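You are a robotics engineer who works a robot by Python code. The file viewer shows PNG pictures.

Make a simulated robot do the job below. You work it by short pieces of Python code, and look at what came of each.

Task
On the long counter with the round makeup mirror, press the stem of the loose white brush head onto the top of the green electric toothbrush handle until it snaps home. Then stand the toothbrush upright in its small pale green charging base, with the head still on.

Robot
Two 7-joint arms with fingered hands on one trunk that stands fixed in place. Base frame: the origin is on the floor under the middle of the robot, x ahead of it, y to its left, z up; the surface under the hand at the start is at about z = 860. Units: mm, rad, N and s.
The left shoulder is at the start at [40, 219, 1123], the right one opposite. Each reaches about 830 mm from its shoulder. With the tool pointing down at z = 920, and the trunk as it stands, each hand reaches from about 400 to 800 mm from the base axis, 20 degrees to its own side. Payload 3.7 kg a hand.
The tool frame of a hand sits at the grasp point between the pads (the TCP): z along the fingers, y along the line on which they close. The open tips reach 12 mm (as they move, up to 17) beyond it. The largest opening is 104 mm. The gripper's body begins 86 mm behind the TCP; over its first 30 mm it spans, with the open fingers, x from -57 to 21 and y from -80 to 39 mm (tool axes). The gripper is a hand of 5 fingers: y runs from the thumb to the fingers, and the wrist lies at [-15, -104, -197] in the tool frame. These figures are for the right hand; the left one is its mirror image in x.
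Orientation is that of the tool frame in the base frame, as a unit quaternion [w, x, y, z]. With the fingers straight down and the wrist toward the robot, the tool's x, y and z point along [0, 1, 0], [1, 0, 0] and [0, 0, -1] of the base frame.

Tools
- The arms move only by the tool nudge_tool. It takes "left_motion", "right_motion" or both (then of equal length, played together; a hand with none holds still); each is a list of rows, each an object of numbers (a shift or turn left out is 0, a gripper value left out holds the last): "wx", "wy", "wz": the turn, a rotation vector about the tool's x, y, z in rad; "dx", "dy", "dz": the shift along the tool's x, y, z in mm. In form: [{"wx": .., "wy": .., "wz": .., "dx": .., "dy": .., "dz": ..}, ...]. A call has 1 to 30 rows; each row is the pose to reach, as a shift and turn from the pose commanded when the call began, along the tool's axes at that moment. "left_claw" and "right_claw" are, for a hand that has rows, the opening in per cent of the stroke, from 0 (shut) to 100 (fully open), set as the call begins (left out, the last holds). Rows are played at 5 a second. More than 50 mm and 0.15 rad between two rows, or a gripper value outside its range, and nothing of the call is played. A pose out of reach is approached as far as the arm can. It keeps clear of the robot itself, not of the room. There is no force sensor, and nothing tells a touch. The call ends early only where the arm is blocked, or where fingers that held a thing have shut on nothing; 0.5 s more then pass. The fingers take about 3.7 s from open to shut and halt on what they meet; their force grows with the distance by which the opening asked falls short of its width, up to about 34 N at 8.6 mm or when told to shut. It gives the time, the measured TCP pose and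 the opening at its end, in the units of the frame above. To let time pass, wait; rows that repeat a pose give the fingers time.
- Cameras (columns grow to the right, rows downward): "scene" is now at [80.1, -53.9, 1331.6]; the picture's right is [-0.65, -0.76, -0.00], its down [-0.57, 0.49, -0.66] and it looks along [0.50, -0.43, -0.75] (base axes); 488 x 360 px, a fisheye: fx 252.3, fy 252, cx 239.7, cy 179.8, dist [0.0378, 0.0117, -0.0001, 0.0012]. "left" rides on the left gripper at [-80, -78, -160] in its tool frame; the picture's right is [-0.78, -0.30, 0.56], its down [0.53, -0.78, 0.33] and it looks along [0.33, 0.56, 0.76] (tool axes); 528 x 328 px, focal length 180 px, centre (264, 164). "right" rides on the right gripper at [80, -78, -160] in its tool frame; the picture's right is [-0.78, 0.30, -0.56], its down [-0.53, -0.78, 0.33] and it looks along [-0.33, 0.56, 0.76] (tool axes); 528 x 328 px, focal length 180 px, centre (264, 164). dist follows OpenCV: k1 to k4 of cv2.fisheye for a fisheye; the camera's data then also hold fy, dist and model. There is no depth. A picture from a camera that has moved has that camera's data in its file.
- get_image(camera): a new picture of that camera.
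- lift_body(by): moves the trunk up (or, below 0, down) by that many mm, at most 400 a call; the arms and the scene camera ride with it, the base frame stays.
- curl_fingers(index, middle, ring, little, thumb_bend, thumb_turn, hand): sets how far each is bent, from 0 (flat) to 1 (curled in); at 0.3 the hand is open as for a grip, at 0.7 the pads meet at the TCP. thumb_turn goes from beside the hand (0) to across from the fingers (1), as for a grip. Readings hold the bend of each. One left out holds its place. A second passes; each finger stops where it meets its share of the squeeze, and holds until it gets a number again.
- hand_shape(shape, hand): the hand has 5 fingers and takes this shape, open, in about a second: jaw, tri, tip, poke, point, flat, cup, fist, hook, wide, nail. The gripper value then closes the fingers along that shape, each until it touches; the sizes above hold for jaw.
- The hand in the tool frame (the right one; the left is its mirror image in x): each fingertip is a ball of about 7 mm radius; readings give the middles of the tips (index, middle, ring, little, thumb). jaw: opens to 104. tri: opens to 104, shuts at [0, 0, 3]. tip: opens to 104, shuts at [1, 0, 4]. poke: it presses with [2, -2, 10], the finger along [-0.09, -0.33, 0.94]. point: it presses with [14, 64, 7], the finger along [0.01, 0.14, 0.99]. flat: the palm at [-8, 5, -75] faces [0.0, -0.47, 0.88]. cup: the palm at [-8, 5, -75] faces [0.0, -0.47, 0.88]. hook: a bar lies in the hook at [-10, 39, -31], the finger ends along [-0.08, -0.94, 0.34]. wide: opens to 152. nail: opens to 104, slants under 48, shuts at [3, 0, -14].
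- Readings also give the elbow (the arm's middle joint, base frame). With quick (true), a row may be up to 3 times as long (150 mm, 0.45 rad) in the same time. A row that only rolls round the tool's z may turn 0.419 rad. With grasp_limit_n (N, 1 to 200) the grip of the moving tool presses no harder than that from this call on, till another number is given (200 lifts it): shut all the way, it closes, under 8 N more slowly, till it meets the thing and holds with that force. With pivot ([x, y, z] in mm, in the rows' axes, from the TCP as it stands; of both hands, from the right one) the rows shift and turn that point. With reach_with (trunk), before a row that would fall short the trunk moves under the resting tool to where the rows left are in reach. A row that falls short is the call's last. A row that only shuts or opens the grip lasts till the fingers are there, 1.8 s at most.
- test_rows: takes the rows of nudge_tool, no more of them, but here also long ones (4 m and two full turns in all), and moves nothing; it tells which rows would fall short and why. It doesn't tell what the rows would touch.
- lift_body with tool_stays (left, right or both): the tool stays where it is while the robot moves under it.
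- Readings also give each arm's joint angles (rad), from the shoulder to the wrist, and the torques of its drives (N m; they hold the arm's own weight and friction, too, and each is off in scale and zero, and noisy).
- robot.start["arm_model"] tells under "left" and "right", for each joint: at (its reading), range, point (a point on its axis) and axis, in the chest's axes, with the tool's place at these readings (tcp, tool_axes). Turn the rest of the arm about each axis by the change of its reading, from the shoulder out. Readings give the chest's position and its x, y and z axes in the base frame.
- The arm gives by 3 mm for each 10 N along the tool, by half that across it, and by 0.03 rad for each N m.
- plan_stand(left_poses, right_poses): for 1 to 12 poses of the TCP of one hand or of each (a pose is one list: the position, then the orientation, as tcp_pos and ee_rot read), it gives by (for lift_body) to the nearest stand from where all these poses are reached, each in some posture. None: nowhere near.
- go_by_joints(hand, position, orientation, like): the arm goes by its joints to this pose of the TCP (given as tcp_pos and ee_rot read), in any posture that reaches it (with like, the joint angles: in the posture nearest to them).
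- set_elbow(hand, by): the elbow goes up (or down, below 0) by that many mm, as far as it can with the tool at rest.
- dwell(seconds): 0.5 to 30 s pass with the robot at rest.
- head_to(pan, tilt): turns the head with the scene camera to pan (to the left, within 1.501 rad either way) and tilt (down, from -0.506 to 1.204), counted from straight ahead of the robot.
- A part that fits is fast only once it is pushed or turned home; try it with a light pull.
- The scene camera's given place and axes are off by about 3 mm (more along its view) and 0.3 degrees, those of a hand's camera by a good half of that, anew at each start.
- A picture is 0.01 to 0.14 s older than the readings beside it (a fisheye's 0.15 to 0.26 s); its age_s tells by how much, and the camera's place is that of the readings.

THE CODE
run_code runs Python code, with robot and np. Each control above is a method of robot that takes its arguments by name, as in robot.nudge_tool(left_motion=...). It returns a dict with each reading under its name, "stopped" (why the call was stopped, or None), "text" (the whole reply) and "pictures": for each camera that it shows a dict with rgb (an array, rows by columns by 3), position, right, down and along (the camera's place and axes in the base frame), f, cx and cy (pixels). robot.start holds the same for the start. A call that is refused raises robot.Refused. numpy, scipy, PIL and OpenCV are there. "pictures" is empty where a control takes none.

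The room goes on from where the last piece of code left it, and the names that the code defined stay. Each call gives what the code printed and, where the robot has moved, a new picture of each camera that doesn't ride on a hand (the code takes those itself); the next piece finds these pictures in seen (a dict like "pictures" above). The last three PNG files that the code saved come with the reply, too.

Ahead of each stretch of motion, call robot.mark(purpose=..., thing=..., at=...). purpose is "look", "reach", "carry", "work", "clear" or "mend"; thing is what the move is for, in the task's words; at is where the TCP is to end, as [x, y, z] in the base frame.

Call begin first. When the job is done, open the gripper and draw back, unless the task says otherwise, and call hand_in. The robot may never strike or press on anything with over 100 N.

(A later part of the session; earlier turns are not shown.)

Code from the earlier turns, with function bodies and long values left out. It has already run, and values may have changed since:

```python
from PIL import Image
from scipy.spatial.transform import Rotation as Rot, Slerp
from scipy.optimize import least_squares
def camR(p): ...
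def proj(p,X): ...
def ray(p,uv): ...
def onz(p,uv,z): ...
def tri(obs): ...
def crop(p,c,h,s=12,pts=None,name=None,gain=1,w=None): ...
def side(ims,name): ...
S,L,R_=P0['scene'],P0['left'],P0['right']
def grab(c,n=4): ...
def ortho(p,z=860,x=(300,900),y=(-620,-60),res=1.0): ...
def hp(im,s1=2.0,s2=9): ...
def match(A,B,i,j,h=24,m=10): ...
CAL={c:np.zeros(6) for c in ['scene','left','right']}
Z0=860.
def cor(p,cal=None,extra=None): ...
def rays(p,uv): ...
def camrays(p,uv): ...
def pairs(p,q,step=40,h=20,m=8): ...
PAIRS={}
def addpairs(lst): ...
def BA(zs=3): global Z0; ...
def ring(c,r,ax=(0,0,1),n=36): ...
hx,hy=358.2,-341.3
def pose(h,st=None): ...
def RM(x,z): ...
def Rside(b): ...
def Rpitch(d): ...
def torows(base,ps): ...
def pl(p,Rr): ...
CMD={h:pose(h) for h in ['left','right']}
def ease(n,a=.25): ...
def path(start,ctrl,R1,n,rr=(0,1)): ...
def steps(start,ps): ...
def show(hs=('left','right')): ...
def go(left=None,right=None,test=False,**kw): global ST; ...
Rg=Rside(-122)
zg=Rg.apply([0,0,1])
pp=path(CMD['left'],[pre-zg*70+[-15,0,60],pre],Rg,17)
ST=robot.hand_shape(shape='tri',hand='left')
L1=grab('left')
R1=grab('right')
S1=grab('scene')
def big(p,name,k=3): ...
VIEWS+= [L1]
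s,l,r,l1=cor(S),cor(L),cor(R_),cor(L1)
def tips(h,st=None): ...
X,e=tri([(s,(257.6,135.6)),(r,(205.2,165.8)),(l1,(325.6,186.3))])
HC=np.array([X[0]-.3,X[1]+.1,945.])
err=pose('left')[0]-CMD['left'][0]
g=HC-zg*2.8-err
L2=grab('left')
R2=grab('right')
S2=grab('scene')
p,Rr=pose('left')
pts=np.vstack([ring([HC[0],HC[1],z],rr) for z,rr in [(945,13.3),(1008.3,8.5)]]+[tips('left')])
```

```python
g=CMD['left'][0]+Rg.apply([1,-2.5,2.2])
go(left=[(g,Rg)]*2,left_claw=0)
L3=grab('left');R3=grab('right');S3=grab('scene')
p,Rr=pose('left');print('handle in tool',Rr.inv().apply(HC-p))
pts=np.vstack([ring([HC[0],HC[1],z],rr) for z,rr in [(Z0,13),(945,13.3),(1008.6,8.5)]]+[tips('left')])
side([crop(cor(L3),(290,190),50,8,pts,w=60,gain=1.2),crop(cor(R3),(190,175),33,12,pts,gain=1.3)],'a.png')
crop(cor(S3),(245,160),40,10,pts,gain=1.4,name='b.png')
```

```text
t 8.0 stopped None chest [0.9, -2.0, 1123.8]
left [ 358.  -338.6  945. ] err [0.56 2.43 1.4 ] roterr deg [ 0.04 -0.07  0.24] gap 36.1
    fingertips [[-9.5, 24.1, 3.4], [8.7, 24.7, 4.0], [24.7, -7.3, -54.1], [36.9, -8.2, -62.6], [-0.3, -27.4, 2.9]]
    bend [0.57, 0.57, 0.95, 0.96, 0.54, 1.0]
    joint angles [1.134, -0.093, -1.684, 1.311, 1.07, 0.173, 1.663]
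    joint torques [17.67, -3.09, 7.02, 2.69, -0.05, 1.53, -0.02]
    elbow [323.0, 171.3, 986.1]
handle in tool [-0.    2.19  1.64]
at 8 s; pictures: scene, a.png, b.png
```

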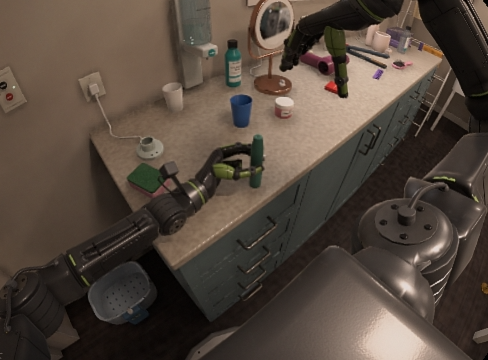

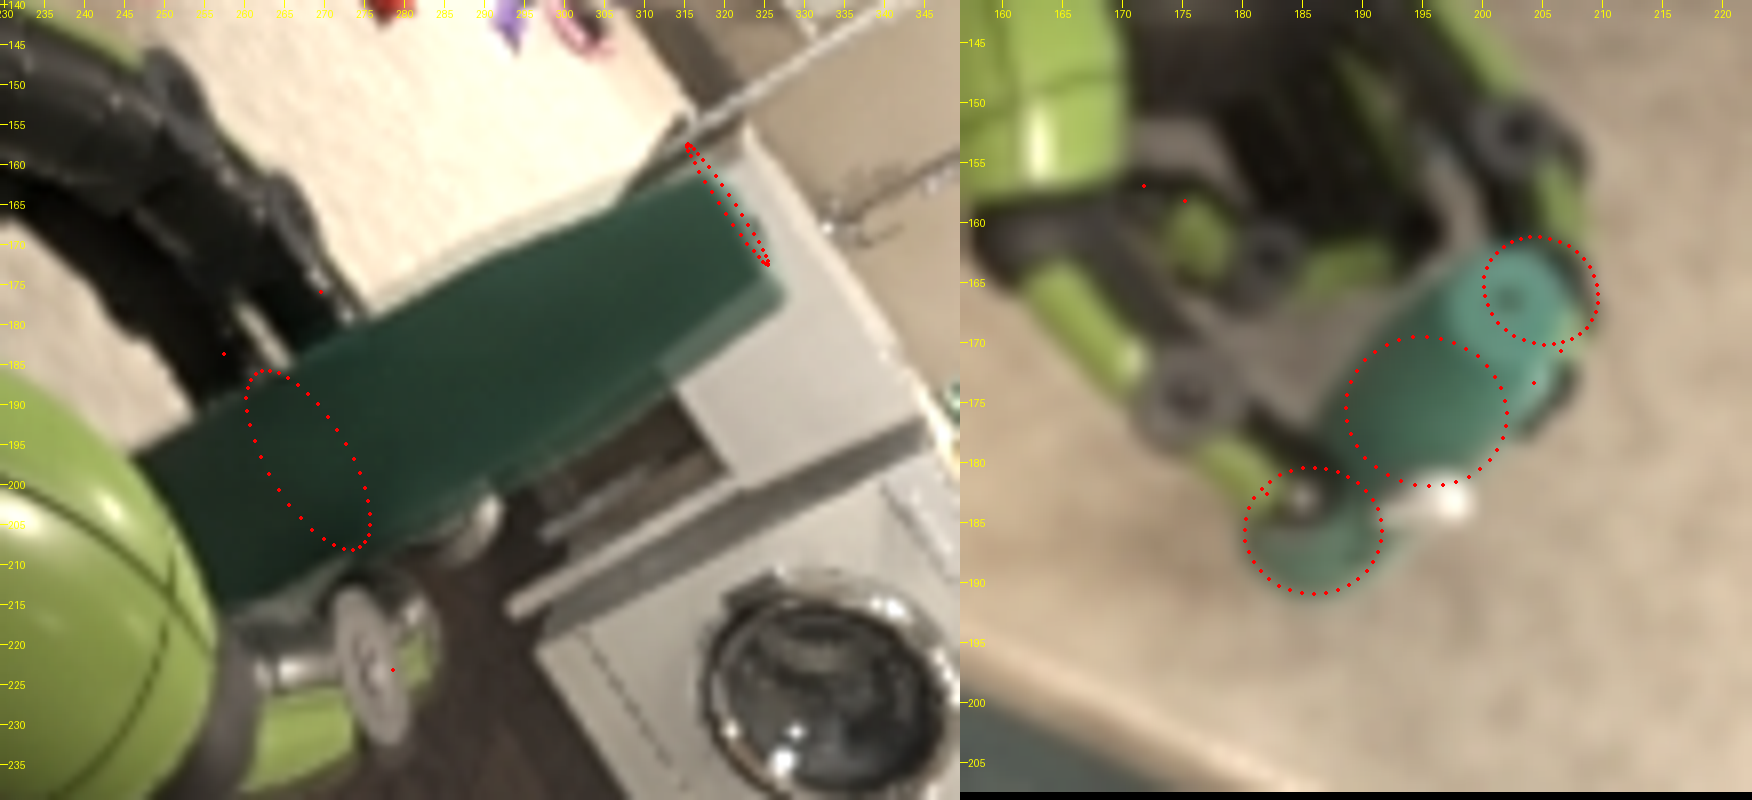

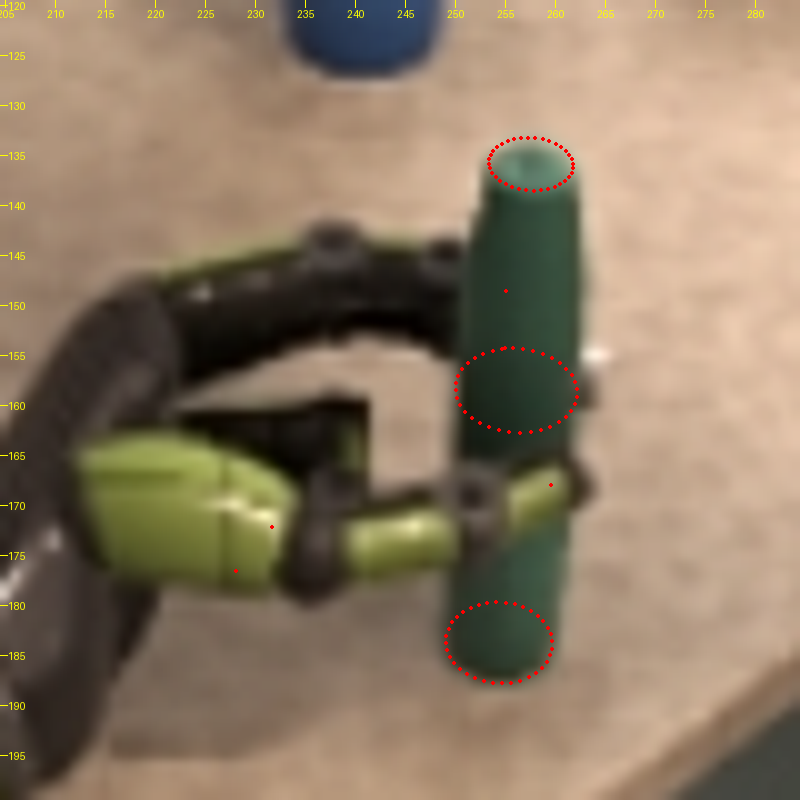

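```python
t=robot.get_image(camera='left');print(t.keys())
t=robot.test_rows(left_motion=[{}]);print(t.keys(),t['text'])
L3=grab('left');R3=grab('right');S3=grab('scene')
side([crop(cor(L3),(290,190),50,8,pts,w=60,gain=1.2),crop(cor(R3),(190,175),33,12,pts,gain=1.3)],'a.png')
crop(cor(S3),(245,160),40,10,pts,gain=1.4,name='b.png')
```

```text
dict_keys(['stopped', 'text', 'taken', 'pictures'])
dict_keys(['stopped', 'text', 'every row is in reach', 'left fingertips at the last pose, as now bent (base frame)', 'pictures']) every row is in reach
left fingertips at the last pose, as now bent (base frame): [[371.0, -352.0, 954.0], [371.0, -352.0, 937.0], [380.0, -288.0, 920.0], [383.0, -282.0, 908.0], [337.0, -330.0, 945.0]]
at 8 s; pictures: scene, a.png, b.png
```

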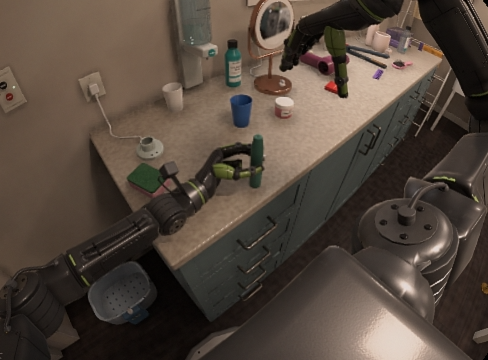

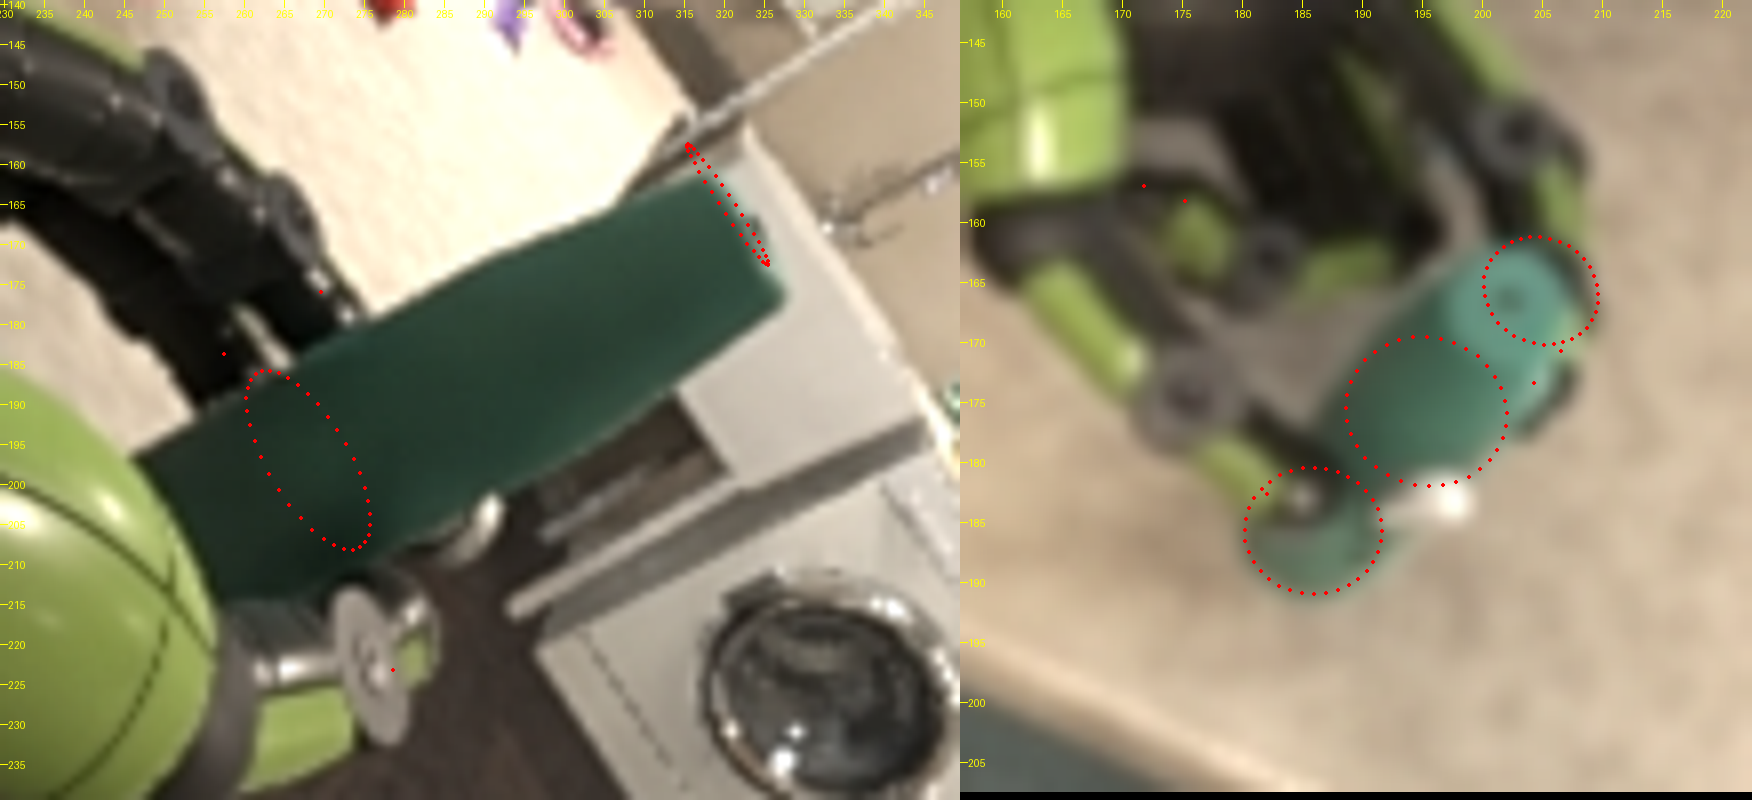

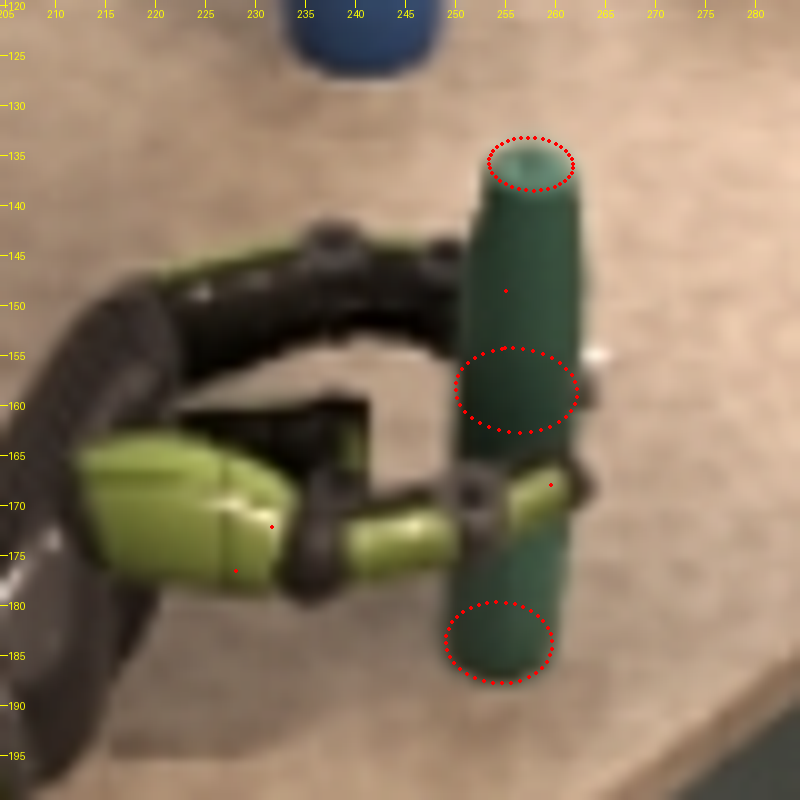

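```python
VIEWS+=[L2,L3]; addpairs([(1,4),(2,4),(3,4),(1,5),(2,5),(4,5)])
import inspect
SIGE=np.array([1,1,1,.1,.1,.1])
def BA(zs=3):
    global Z0
    n=len(VIEWS)
    sig=np.r_[[2,2,4,.25,.25,.25],[1.2,1.2,2,.15,.15,.15]*2]
    def un(x): return {'scene':x[0:6],'left':x[6:12],'right':x[12:18]},x[18],x[19:].reshape(n,6)
    def f(x):
        cal,z,e=un(x); V=[cor(p,cal,e[k]) for k,p in enumerate(VIEWS)]; Rs=[camR(v) for v in V]; r=[]
        def hit(k,d):
            d=d@Rs[k]; return (V[k]['position']+d*((z-V[k]['position'][2])/d[:,2])[:,None])[:,:2]
        for (i,j),(a,b) in PAIRS.items(): r.append(((hit(i,a)-hit(j,b))/.35).ravel())
        return np.r_[x[:18]/sig,(z-860)/zs,(e/SIGE).ravel(),np.concatenate(r)]
    x0=np.r_[CAL['scene'],CAL['left'],CAL['right'],Z0,np.zeros(6*n)]
    s=least_squares(f,x0,loss='soft_l1',f_scale=2); cal,Z0,e=un(s.x)
    CAL.update({k:v.copy() for k,v in cal.items()})
    for k,p in enumerate(VIEWS): p['extra']=e[k].copy()
    sd=np.sqrt(np.diag(np.linalg.inv(s.jac.T@s.jac)))
    print('\nZ0',round(Z0,2),'+-',sd[18].round(2),'rms',(s.fun[19+6*n:].std()*.35).round(3)); print(CAL); print(e)
BA()
SIGE=np.array([.3,.3,.3,.04,.04,.04]);BA()
print(L2['position'],L3['position'],L3['position']-L2['position'])
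s,l,r=cor(S),cor(L),cor(R_)
print('stem end',tri([(s,(205.8,176.5)),(l,(425.4,160.8)),(r,(176.0,139.0))]))
print('head end',tri([(s,(228.8,162.3)),(l,(470.1,137.7)),(r,(202.5,154.7))]))
print('socket',tri([(s,(146.8,140.2)),(l,(338.1,109.0)),(r,(197.3,74.2))]))
```

```text
(1, 4) 22; (2, 4) 23; (3, 4) 23; (1, 5) 22; (2, 5) 23; (4, 5) 30; 
Z0 860.18 +- 1.57 rms 0.297
{'scene': array([-1.83,  0.33,  4.4 , -0.17,  0.21,  0.05]), 'left': array([ 1.25,  0.08,  1.78,  0.04, -0.11,  0.05]), 'right': array([-0.62, -0.58, -0.7 ,  0.02,  0.05,  0.04])}
[[-0.42  0.08  0.24 -0.03  0.03  0.01]
 [ 0.05 -0.79  0.08 -0.05  0.06  0.08]
 [-0.43 -0.4  -0.17  0.01  0.02  0.02]
 [ 0.22  0.34  0.14  0.02  0.    0.04]
 [-0.98 -0.42 -0.35  0.06 -0.02 -0.03]
 [ 1.9   0.97  0.56 -0.02 -0.09 -0.06]]

Z0 860.37 +- 1.25 rms 0.304
{'scene': array([-2.24,  0.47,  4.52, -0.16,  0.2 ,  0.08]), 'left': array([ 1.42, -0.14,  1.64,  0.07, -0.15,  0.07]), 'right': array([-1.38, -0.97, -1.04,  0.08,  0.13,  0.09])}
[[-0.04  0.01  0.02 -0.    0.    0.  ]
 [-0.02 -0.23  0.01 -0.01  0.02  0.01]
 [-0.08 -0.06 -0.02  0.01  0.01  0.01]
 [ 0.08  0.15 -0.03  0.01  0.02  0.04]
 [-1.11 -0.52 -0.42  0.05 -0.02 -0.01]
 [ 1.26  0.7   0.54 -0.04 -0.03 -0.04]]
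[ 378.6 -162.7 1026.6] [ 377.5 -161.6 1024.6] [-1.1  1.1 -2. ]
stem end (array([ 448.29, -260.12,  869.43]), [array([-0.01,  0.05]), array([0.08, 0.03]), array([ 0.05, -0.06])])
head end (array([ 449.19, -333.57,  870.02]), [array([-0.09, -0.03]), array([ 0.05, -0.02]), array([-0.02,  0.08])])
socket (array([ 645.4 , -200.42,  898.77]), [array([-0.02, -0.13]), array([-0.09,  0.03]), array([-0.04,  0.15])])
at 8 s; pictures: none, as the robot has not moved
```

```python
SIGE=np.array([.9,.9,.9,.08,.08,.08]);BA()
print('true move',cor(L3)['position']-cor(L2)['position'])
s,l,r=cor(S),cor(L),cor(R_)
A=tri([(s,(205.8,176.5)),(l,(425.4,160.8)),(r,(176.0,139.0))])[0];B=tri([(s,(228.8,162.3)),(l,(470.1,137.7)),(r,(202.5,154.7))])[0];print(A,B)
MOUNT={}
for h,p in (('left',L),('right',R_)):
    Rt=pose(h,robot.start)[1]; MOUNT[h]=(np.array([-80 if h=='left' else 80,-78,-160.]),Rt.inv().apply(camR(p)))
    print(Rt.inv().apply(p['position']-pose(h,robot.start)[0]),MOUNT[h][1].round(4).tolist())
def vcam(h,p,Rr):
    M=Rr.apply(MOUNT[h][1]);return dict(position=np.array(p)+Rr.apply(MOUNT[h][0]),right=M[0],down=M[1],along=M[2],f=179.6,cx=263.5,cy=163.5,cam=h)
RJ=Rpitch(30)
for fr in [.5,.6,.7,.8,1]:
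  for w in [(450,-90,1000),(440,-60,990)]:
    Rr=Rg*Rot.from_rotvec((Rg.inv()*RJ).as_rotvec()*fr); c=vcam('left',w,Rr)
    print(fr,w,c['position'],proj(c,[448,-287,868]),'top',np.array(w)+Rr.apply([-64,0,3]))
```

```text
Z0 860.17 +- 1.53 rms 0.298
{'scene': array([-1.9 ,  0.37,  4.37, -0.17,  0.21,  0.06]), 'left': array([ 1.25,  0.03,  1.76,  0.04, -0.12,  0.06]), 'right': array([-0.72, -0.62, -0.79,  0.03,  0.07,  0.06])}
[[-0.35  0.07  0.2  -0.02  0.02  0.01]
 [ 0.04 -0.7   0.03 -0.04  0.05  0.06]
 [-0.4  -0.34 -0.16  0.01  0.02  0.02]
 [ 0.2   0.29  0.1   0.02  0.01  0.04]
 [-1.03 -0.46 -0.36  0.06 -0.02 -0.03]
 [ 1.81  0.92  0.57 -0.03 -0.08 -0.05]]
true move [-3.74 -0.5  -0.85]
[ 447.95 -260.3   869.21] [ 448.83 -333.76  869.84]
[ -78.57  -77.73 -159.3 ] [[-0.7768, -0.296, 0.5559], [0.5345, -0.7767, 0.3333], [0.3331, 0.556, 0.7615]]
[  79.23  -76.97 -159.5 ] [[-0.7758, 0.2981, -0.5562], [-0.5354, -0.7774, 0.3301], [-0.334, 0.5539, 0.7627]]
0.5 (450, -90, 1000) [ 358.62  -18.96 1157.12] [[345.32 202.87]] top [ 435.44 -136.19 1041.95]
0.5 (440, -60, 990) [ 348.62   11.04 1147.12] [[353.7  191.24]] top [ 425.44 -106.19 1031.95]
0.6 (450, -90, 1000) [ 340.67  -49.47 1156.49] [[368.8  202.06]] top [ 436.41 -142.7  1033.81]
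0.6 (440, -60, 990) [ 330.67  -19.47 1146.49] [[378.53 189.02]] top [ 426.41 -112.7  1023.81]
0.7 (450, -90, 1000) [ 325.63  -80.89 1150.11] [[395.27 200.36]] top [ 438.6  -147.89 1024.98]
0.7 (440, -60, 990) [ 315.63  -50.89 1140.11] [[406.91 185.33]] top [ 428.6  -117.89 1014.98]
0.8 (450, -90, 1000) [ 314.   -112.14 1138.2 ] [[426.03 197.41]] top [ 441.93 -151.57 1015.76]
0.8 (440, -60, 990) [ 304.    -82.14 1128.2 ] [[440.46 179.52]] top [ 431.93 -121.57 1005.76]
1 (450, -90, 1000) [ 302.45 -170.   1099.56] [[509.77 184.65]] top [ 451.5 -154.   997.4]
1 (440, -60, 990) [ 292.45 -140.   1089.56] [[535.53 155.8 ]] top [ 441.5 -124.   987.4]
at 8 s; pictures: none, as the robot has not moved
```

```python
def body(h,p,Rr,handle=False):
    m=1 if h=='right' else -1
    b=[(0,20,0,14),(0,-20,0,12),(0,45,-35,22),(0,-45,-40,14),(0,-42,-80,24),(-5,25,-85,26),(-35,25,-80,26),(-35,20,-45,26),(-15,-15,-115,36),(-15,-60,-138,34),(-15,-80,-165,34),(-15,-104,-197,52),(85,-86,-172,32),(45,-85,-170,20)]
    o=[(np.array(p)+Rr.apply([m*x,y,z]),rr) for x,y,z,rr in b]
    if handle: o+=[(np.array(p)+Rr.apply([x,0,3]),14) for x in range(-56,80,14)]
    return o
def clear(lp,rp):
    return [round(min(np.linalg.norm(a-b)-ra-rb for a,ra in body('left',*x,True) for b,rb in body('right',*y))) for x,y in zip(lp,rp)]
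RW=Rg*Rot.from_rotvec((Rg.inv()*RJ).as_rotvec()*.7); W=np.array([450,-100,990.])
c0=CMD['left'][0]
lp=path(CMD['left'],[c0+[0,0,55],c0+[30,100,55],W],RW,15,rr=(.12,1)); lp+= [lp[-1]]*5
RD=Rpitch(0); hov=np.array([448.3,-286.5,900])
rp=[CMD['right']]*4+path(CMD['right'],[hov+[-20,-30,200],hov],RD,16)
print(steps(CMD['left'],lp),steps(CMD['right'],rp),clear(lp,rp))
print([round(min(a[2]-rr for a,rr in body('left',*x,True))) for x in lp])
print('join',clear([([480,-200,1000],RJ)],[([480,-290,1000],RD)]))
go(left=lp,right=rp,test=True)
```

```text
(np.float64(33.68021629332333), 0.12371546440070799) (np.float64(28.192078746770818), 0.00015857285336217677) [135, 130, 124, 117, 110, 104, 97, 90, 87, 90, 98, 93, 86, 79, 72, 67, 68, 73, 69, 65]
[863, 869, 877, 887, 896, 903, 910, 917, 922, 928, 932, 937, 940, 942, 943, 943, 943, 943, 943, 943]
join [11]
every row is in reach
left fingertips at the last pose, as now bent (base frame): [[467.0, -109.0, 997.0], [470.0, -94.0, 990.0], [436.0, -50.0, 1026.0], [435.0, -36.0, 1026.0], [429.0, -98.0, 983.0]]
right fingertips at the last pose, as now bent (base frame): [[506.0, -279.0, 897.0], [507.0, -296.0, 896.0], [507.0, -313.0, 900.0], [505.0, -328.0, 919.0], [389.0, -285.0, 898.0]]
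at 8 s; pictures: scene
```

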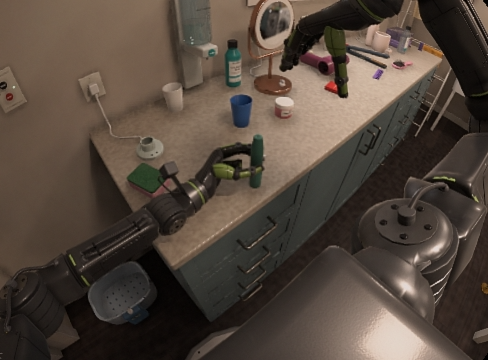

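```python
robot.mark(purpose='reach',thing='loose white brush head',at=[448.3,-286.5,872])
ST=robot.hand_shape(shape='tri',hand='right'); show()
go(left=lp,right=rp,right_claw=26)
L4=grab('left');R4=grab('right');S4=grab('scene')
big(L4,'a.png');big(R4,'b.png');big(S4,'c.png')
```

```text
t 9.2 stopped None chest [0.9, -2.1, 1123.8]
left [ 358.1 -338.6  945.2] err [0.66 2.43 1.6 ] roterr deg [ 0.04 -0.07  0.24] gap 21.7
    fingertips [[-8.7, 17.0, 4.2], [9.1, 17.5, 4.0], [24.2, -7.9, -58.6], [36.2, -8.6, -64.1], [-0.2, -21.4, 3.2]]
    bend [0.62, 0.61, 0.98, 0.99, 0.6, 1.0]
    joint angles [1.134, -0.093, -1.684, 1.311, 1.07, 0.175, 1.663]
    joint torques [17.29, -3.5, 6.81, 2.69, -0.06, 1.47, -0.06]
    elbow [323.0, 171.3, 986.1]
right [ 292.4 -393.8 1151.7] err [-0.4 -0.1  0. ] roterr deg [0. 0. 0.] gap 102.1
    fingertips [[8.2, 57.7, 2.3], [-9.2, 59.0, 4.3], [-25.1, -8.1, -49.9], [-37.1, -9.2, -55.7], [0.0, -59.3, 2.4]]
    bend [0.31, 0.3, 0.92, 0.92, 0.3, 0.97]
    joint angles [1.1, 1.791, -0.251, 2.145, 1.85, -1.639, 0.506]
    joint torques [1.59, 4.0, 6.15, -1.92, -0.47, 0.56, 0.04]
    elbow [-10.2, -528.4, 1169.1]

t 13.7 stopped None chest [2.0, -2.5, 1122.9]
left [448.3 -97.7 990.8] err [-1.7  2.3  0.8] roterr deg [-0.02  0.3  -0.12] gap 17.8
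    fingertips [[-2.9, 14.9, 2.8], [9.0, 16.0, 4.2], [25.9, -4.7, -65.0], [36.8, -4.5, -71.7], [3.2, -18.5, 1.6]]
    bend [0.64, 0.63, 1.0, 1.0, 0.62, 1.0]
    joint angles [1.281, 0.305, -1.288, 2.114, 0.475, -1.459, 1.669]
    joint torques [17.56, -0.43, 7.28, 1.35, -1.16, 0.81, -0.04]
    elbow [336.2, 295.6, 1039.4]
right [ 447.8 -285.2  897.6] err [-0.5  1.3 -2.4] roterr deg [0.08 0.08 0.  ] gap 26.9
    fingertips [[9.2, 20.7, 3.8], [-8.7, 21.5, 3.9], [-24.1, -7.0, -55.5], [-36.0, -8.3, -62.3], [0.8, -22.2, 2.5]]
    bend [0.59, 0.6, 0.95, 0.96, 0.6, 1.0]
    joint angles [-0.702, 2.143, 0.398, 2.197, 0.956, -0.737, 1.403]
    joint torques [7.95, 4.33, 7.07, -0.84, -0.68, 0.09, 0.02]
    elbow [168.8, -480.5, 1247.2]
at 14 s; pictures: scene, a.png, b.png, c.png
```

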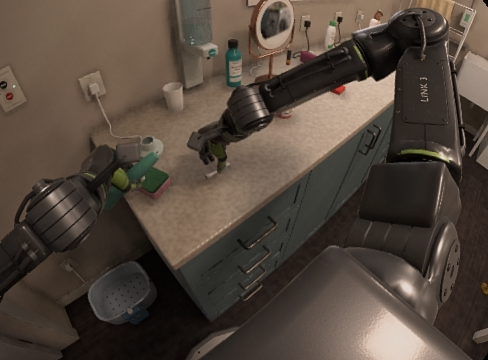

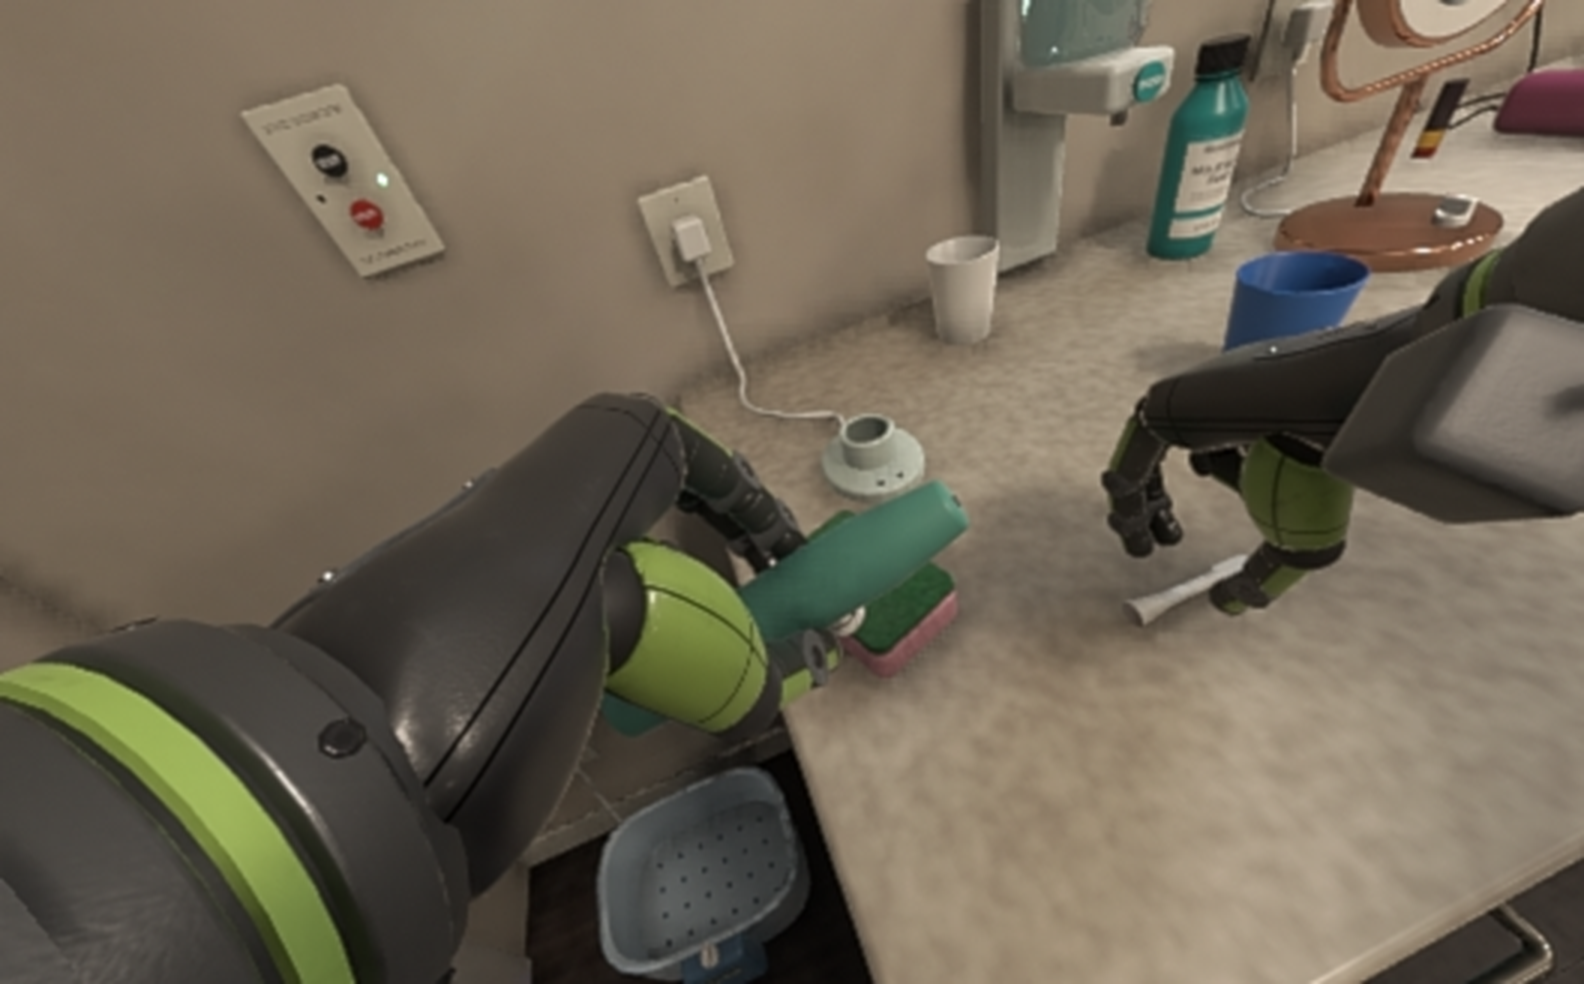

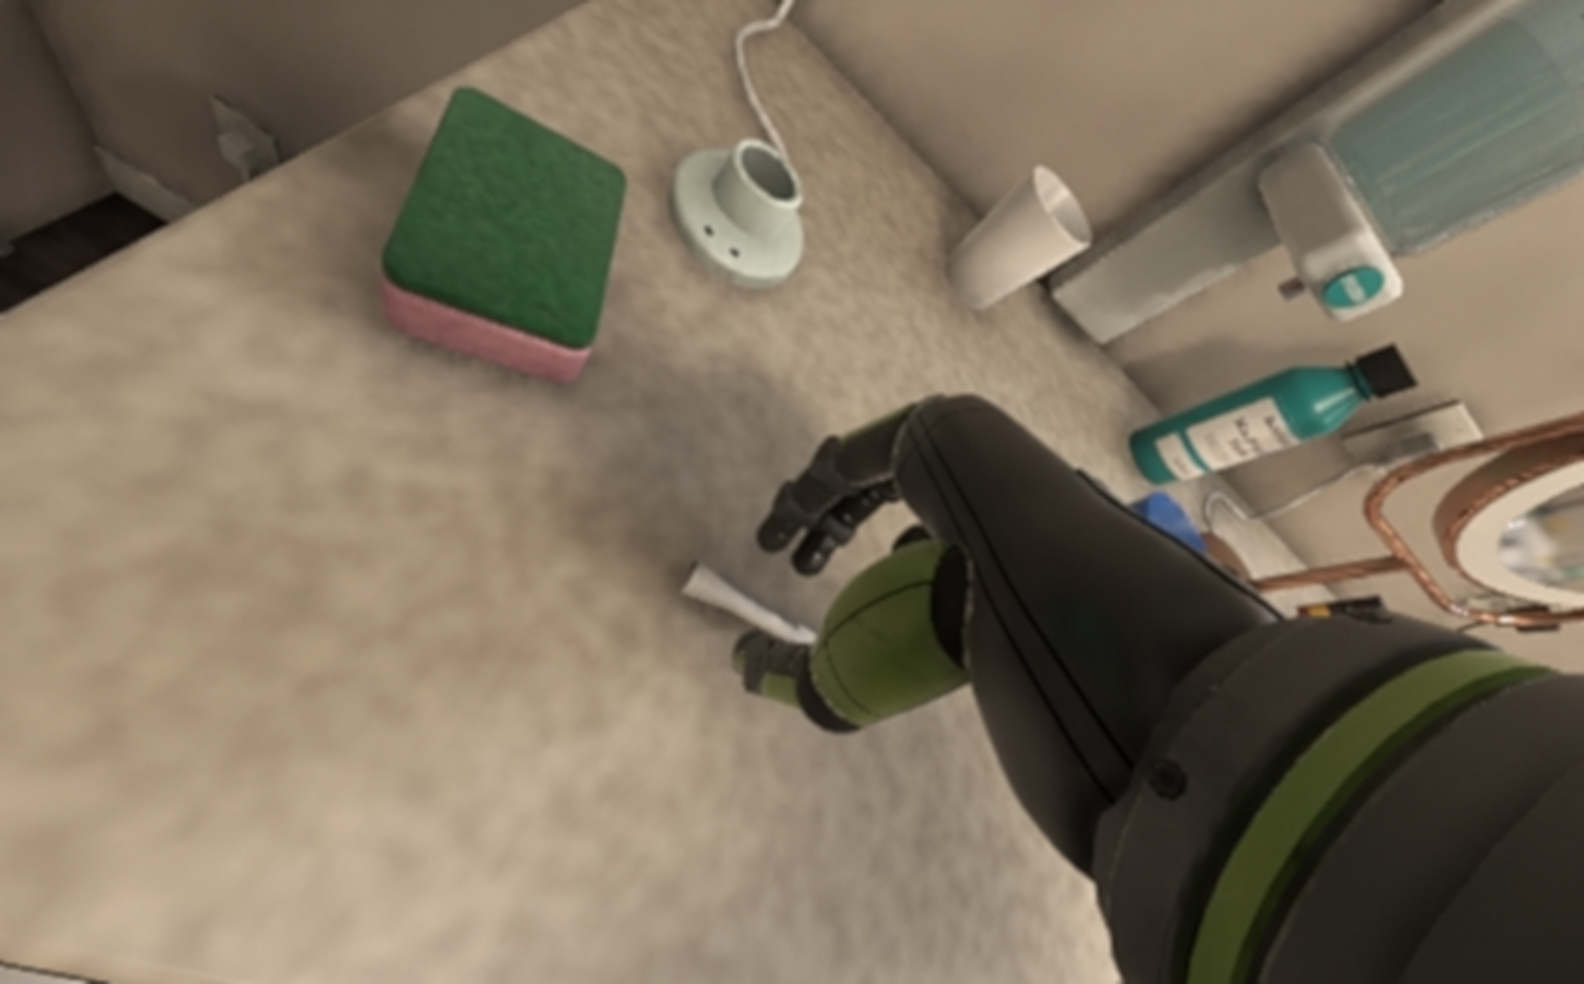

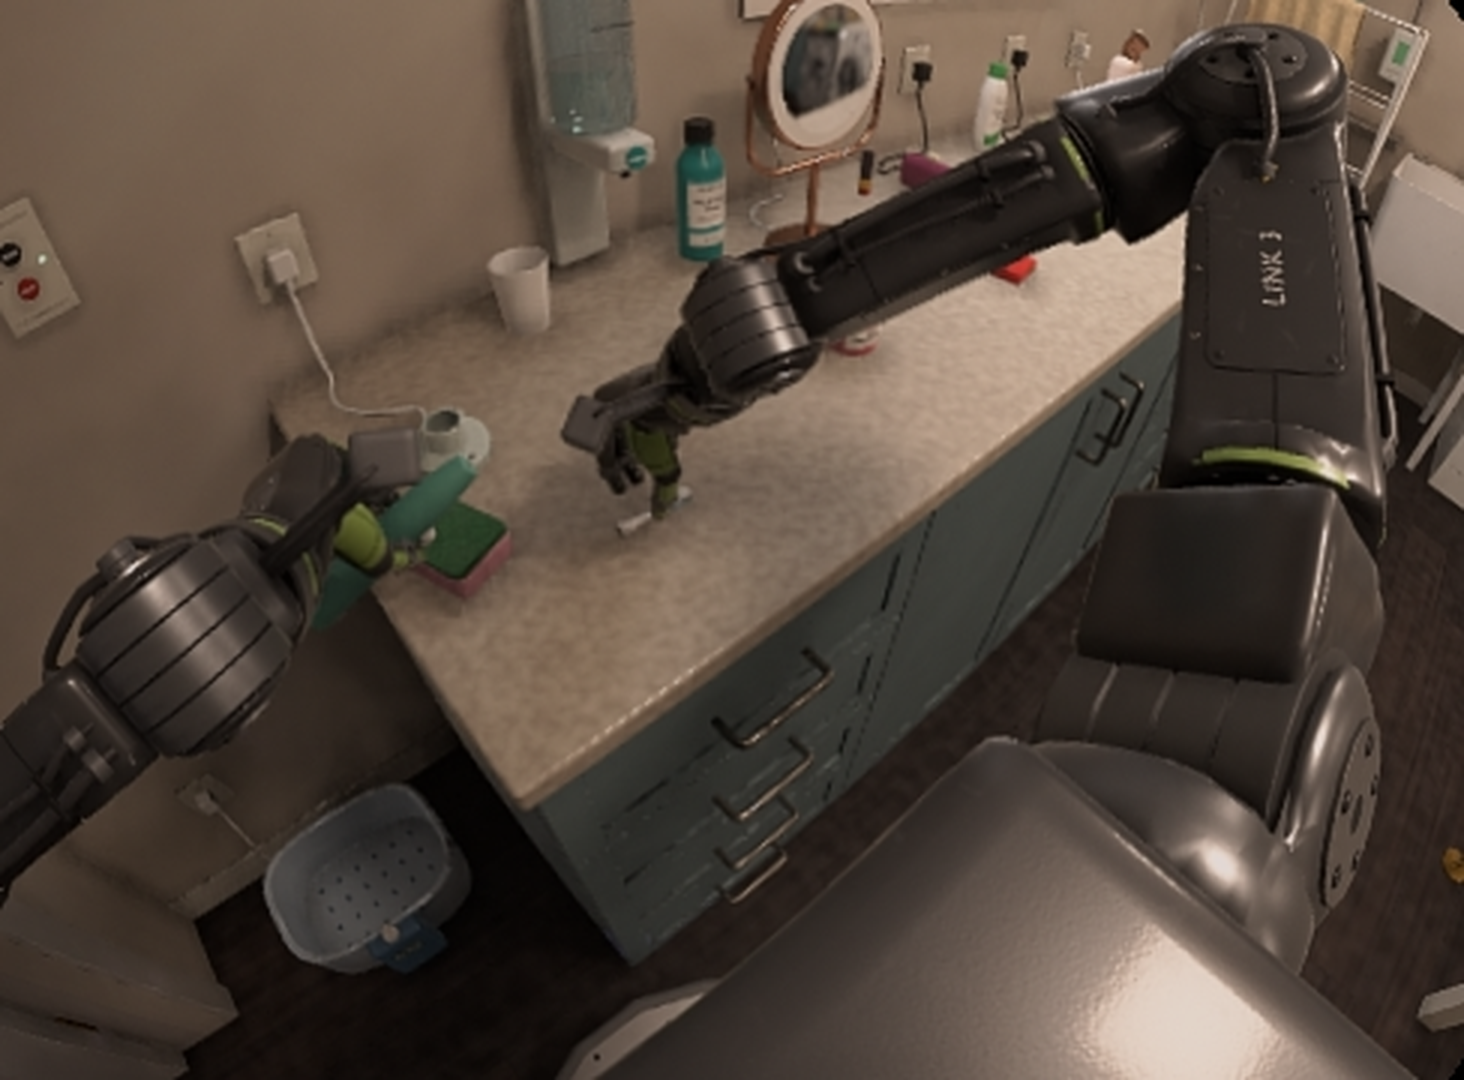

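```python
VIEWS+=[L4,R4,S4]; addpairs([(1,6),(2,6),(1,7),(2,7),(3,7),(6,7),(0,8),(1,8),(7,8)]); BA()
l4,r4,s4=cor(L4),cor(R4),cor(S4)
side([crop(l4,(265,200),55,8,tips('left'),w=70,gain=1.4),crop(s4,(133,180),36,12,tips('left'),gain=1.7,w=32)],'a.png')
side([crop(r4,(250,198),32,14,tips('right'),gain=1.3),crop(l4,(398,188),32,14,tips('right'),gain=1.3)],'b.png')
```

```text
(1, 6) 32; (2, 6) 34; (1, 7) 24; (2, 7) 34; (3, 7) 11; (6, 7) 29; (0, 8) 56; (1, 8) 25; (7, 8) 29; 
Z0 860.2 +- 1.1 rms 0.292
{'scene': array([-1.69,  0.21,  4.36, -0.2 ,  0.21,  0.06]), 'left': array([ 1.45,  0.17,  2.02,  0.05, -0.13,  0.08]), 'right': array([-0.56, -0.28, -1.38,  0.02,  0.13,  0.05])}
[[-0.16 -0.15 -0.02 -0.03  0.   -0.  ]
 [ 0.08 -0.54 -0.2  -0.03  0.06  0.03]
 [-0.73 -0.6   0.43  0.02 -0.02  0.01]
 [ 0.31  0.36 -0.06  0.03 -0.01  0.02]
 [-1.1  -0.43 -0.46  0.06 -0.02 -0.04]
 [ 1.71  0.95  0.47 -0.02 -0.08 -0.07]
 [ 0.   -0.17  0.64 -0.03  0.02  0.09]
 [ 0.37  0.42 -0.73 -0.02  0.06  0.01]
 [-0.16  0.2   0.22  0.01  0.02  0.01]]
at 14 s; pictures: a.png, b.png
```

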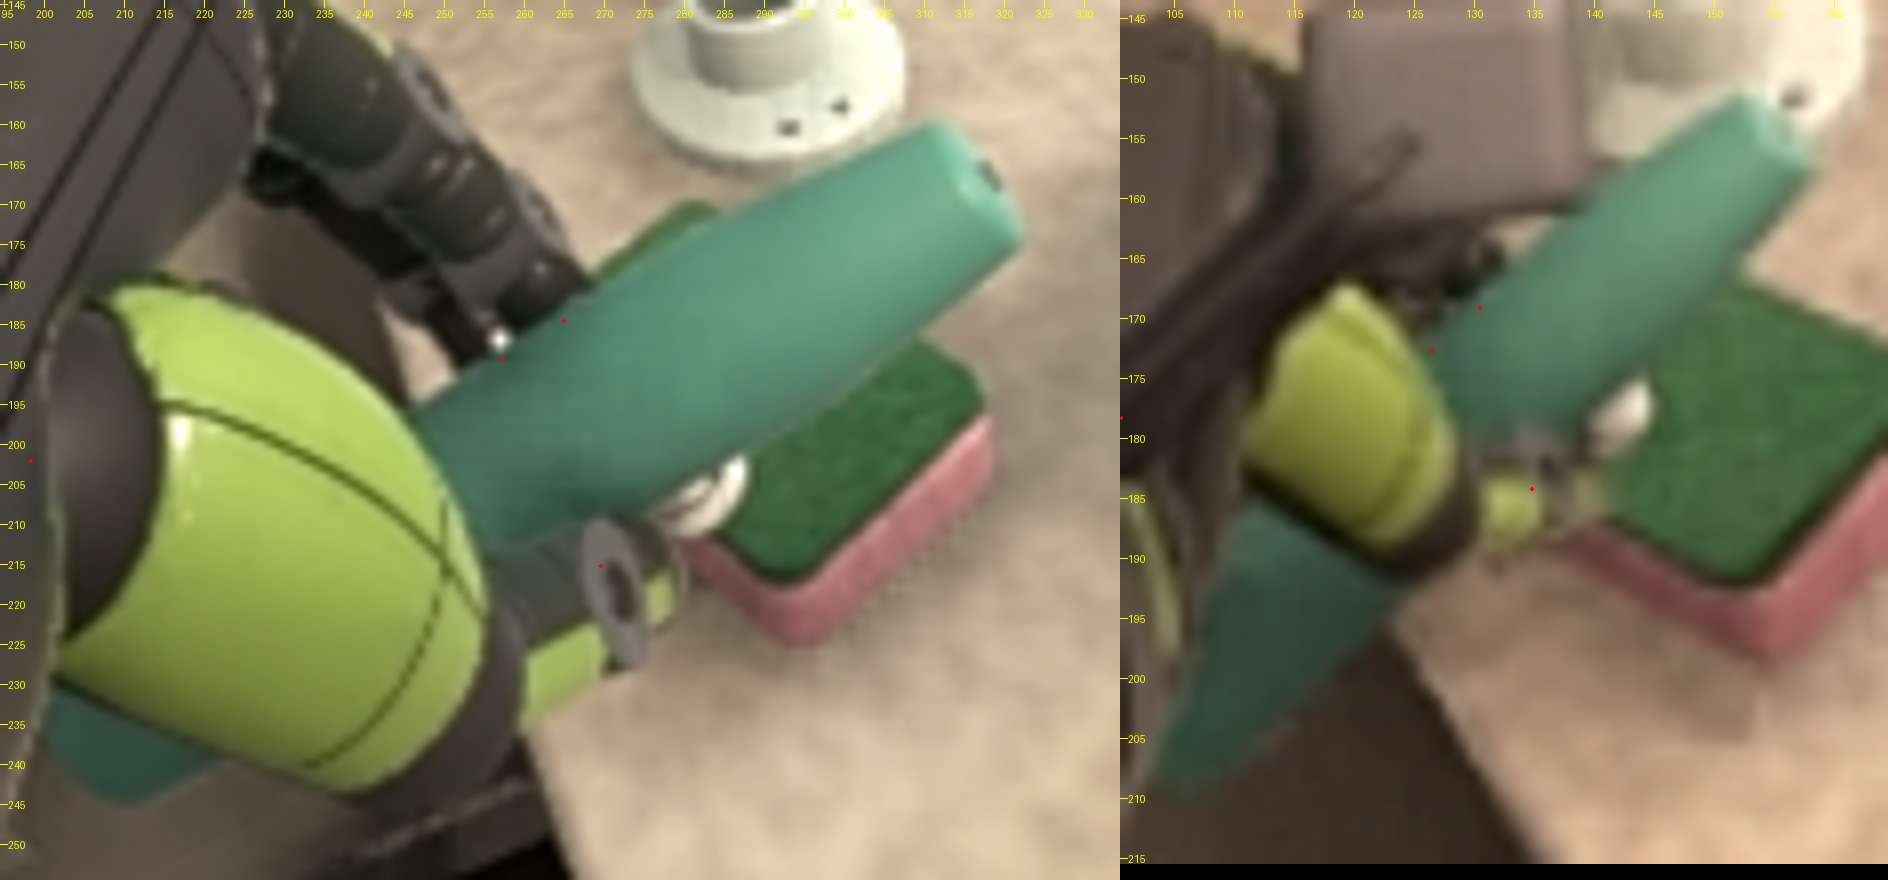

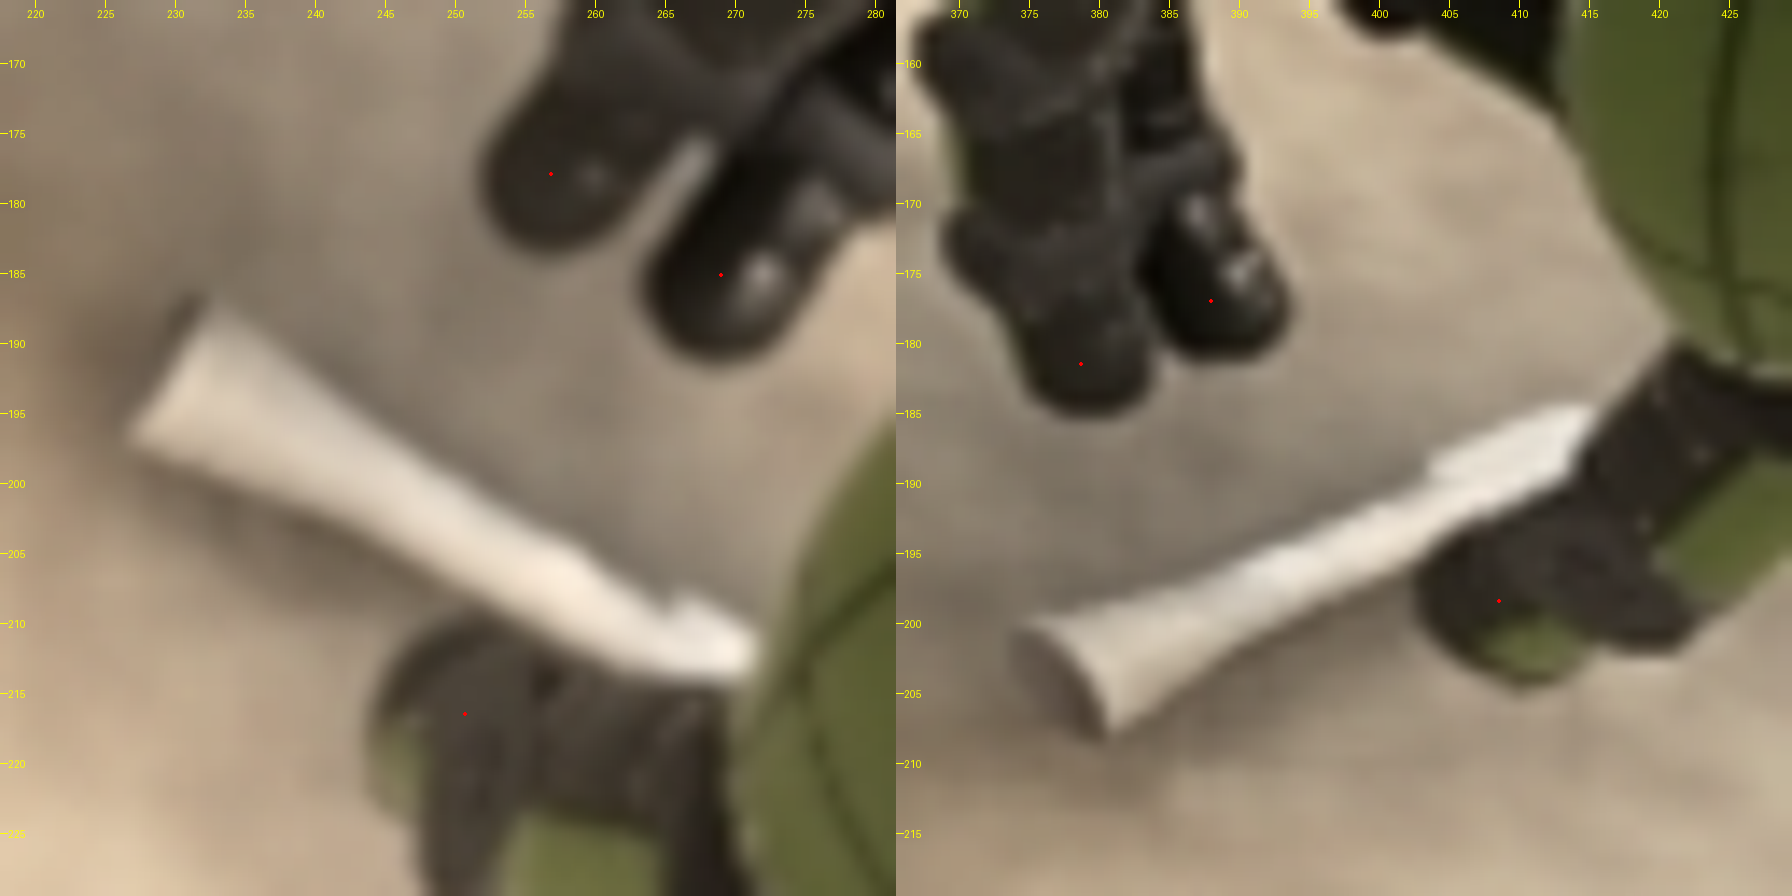

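```python
from scipy.ndimage import map_coordinates, gaussian_filter1d
def unit(v): v=np.array(v,float); return v/np.linalg.norm(v,axis=-1,keepdims=True)
def silh(p,o,ax,ss,rs,rim=None):
    c=o+np.outer(ss,ax); n=unit(np.cross(ax,c-p['position']))
    P=np.vstack([c+rs[:,None]*n,c-rs[:,None]*n]); T=np.tile(ax,(len(P),1)); N=np.vstack([n,-n])
    if rim:   # rim at s=0, outer arc
        n0=unit(np.cross(ax,o-p['position'])); m=np.cross(n0,ax); m*=np.sign(m@(o-p['position']))*np.sign(ax@(o-p['position']))
        t=np.radians([-60,-45,-32,32,45,60]); d=np.outer(np.cos(t),m)+np.outer(np.sin(t),n0)
        P=np.vstack([P,o+rim*d]);T=np.vstack([T,np.cross(ax,d)]);N=np.vstack([N,np.tile(-ax,(len(t),1))])
    uv=proj(p,P);t=unit(proj(p,P+T*.1)-uv);nn=np.c_[t[:,1],-t[:,0]];nn*=np.sign(((proj(p,P+N*.1)-uv)*nn).sum(1))[:,None]
    return uv,nn
def samp(p,uv): return np.stack([map_coordinates(p['rgb'][...,k].astype(float),[uv[...,1],uv[...,0]],order=3,mode='nearest') for k in range(3)],-1)
def edges(p,uv,nn,kind,w=2.0):
    t=np.arange(-w-1.5,w+1.51,.1); C=samp(p,uv[:,None]+t[None,:,None]*nn[:,None])
    G=gaussian_filter1d(C,4,axis=1,order=1)*10
    g=np.linalg.norm(G,axis=2) if kind=='green' else -G.sum(2)/1.73
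    k=g[:,15:-15].argmax(1)+15; i=np.arange(len(uv)); cin=C[i,k-15];cout=C[i,k+15]
    ok=(k>15)&(k<len(t)-16)&(g[i,k]>9)&(uv[:,0]<p['rgb'].shape[1]-3)
    gr=lambda c:(c[:,1]-c[:,0])/(c.sum(1)+10)
    if kind=='green': ok&=(gr(cin)>.05)&(gr(cout)<.045)
    else: ok&=(gr(cin)<.02)&(cout.mean(1)>75)
    return uv+t[k][:,None]*nn,ok
def fit(views,o,ax,prof,ss,kind,free=False,fixax=False,rim=True,its=(3,2,1.5,1.2),rimviews=None):
    o=np.array(o,float);ax=unit(ax);ks,kr=np.array(prof[0],float),np.array(prof[1],float)
    for w in its:
        ob=[]
        rm=lambda j,kr:(kr[0] if rim and (rimviews is None or j in rimviews) else None)
        for j,p in enumerate(views):
            uv,nn=silh(p,o,ax,ss,np.interp(ss,ks,kr),rm(j,kr)); ob.append(edges(p,uv,nn,kind,w))
        u=unit(np.cross(ax,[.3,.5,.8]));v=np.cross(ax,u)
        def un(x): return o+x[:3],unit(ax+(0 if fixax else 1)*(x[3]*u+x[4]*v)/50),kr+(x[5:] if free else 0)
        def f(x):
            o2,a2,r2=un(x);r=[x*.02]
            for j,(p,(e,ok)) in enumerate(zip(views,ob)):
                uv,nn=silh(p,o2,a2,ss,np.interp(ss,ks,r2),rm(j,r2));r.append(((uv-e)*nn).sum(1)[ok])
            return np.concatenate(r)
        sol=least_squares(f,np.zeros(5+(len(kr) if free else 0)),loss='soft_l1',f_scale=.25); o,ax,kr=un(sol.x)
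    print('fit o',o,'ax',(ax*100),'r',kr,'n',[int(k.sum()) for _,k in ob],'mad',np.median(np.abs(sol.fun)).round(2))
    return o,ax,(ks,kr)
def mpts(p,o,ax,prof,step=3):
    ss=np.arange(0,prof[0][-1]+.1,step);rs=np.interp(ss,*prof);c=o+np.outer(ss,ax); n=unit(np.cross(ax,c-p['position']))
    return np.vstack([c+rs[:,None]*n,c-rs[:,None]*n,ring(o,prof[1][0],ax,20),[o]])
V=[cor(v) for v in (S,R_,L1,L2,L)]
ho,ha,HP=fit(V,[359.3,-341.3,1009],[0,0,-1],([0,12,27,45,80,120,148],[8.7,10.7,13,13.3,13.3,13.3,13]),np.arange(2,147,2.),'green',free=True,fixax=True)
V2=[cor(v) for v in (L,R4,L4,R_)]
bo,ba,BP=fit(V2,[448,-260.5,867.5],[0.01,-1,0.01],([0,10,20,35,50],[6.3,5,4,3.5,3]),np.arange(2,49,1.5),'white',free=True,rim=False)
side([crop(V2[0],(448,150),20,12,mpts(V2[0],bo,ba,BP),w=28,gain=1.2),crop(V2[1],(248,200),20,12,mpts(V2[1],bo,ba,BP),w=26,gain=1.2),crop(V2[2],(394,197),20,12,mpts(V2[2],bo,ba,BP),w=26,gain=1.2)],'a.png')
side([crop(V[3],(290,190),40,10,mpts(V[3],ho,ha,HP),w=46,gain=1.2),crop(V[0],(257,160),32,12,mpts(V[0],ho,ha,HP),w=16,gain=1.5),crop(V[1],(196,176),20,12,mpts(V[1],ho,ha,HP),gain=1.3)],'b.png')
```

```text
fit o [ 358.89 -341.07 1008.16] ax [   0.    0. -100.] r [ 9.03 10.66 12.94 13.27 13.76 14.07 13.4 ] n [134, 75, 94, 80, 5] mad 0.18
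fit o [ 448.06 -260.53  869.27] ax [  0.4  -99.98  -1.82] r [6.7  5.13 3.8  3.41 3.04] n [57, 44, 34, 64] mad 0.09
at 14 s; pictures: a.png, b.png
```

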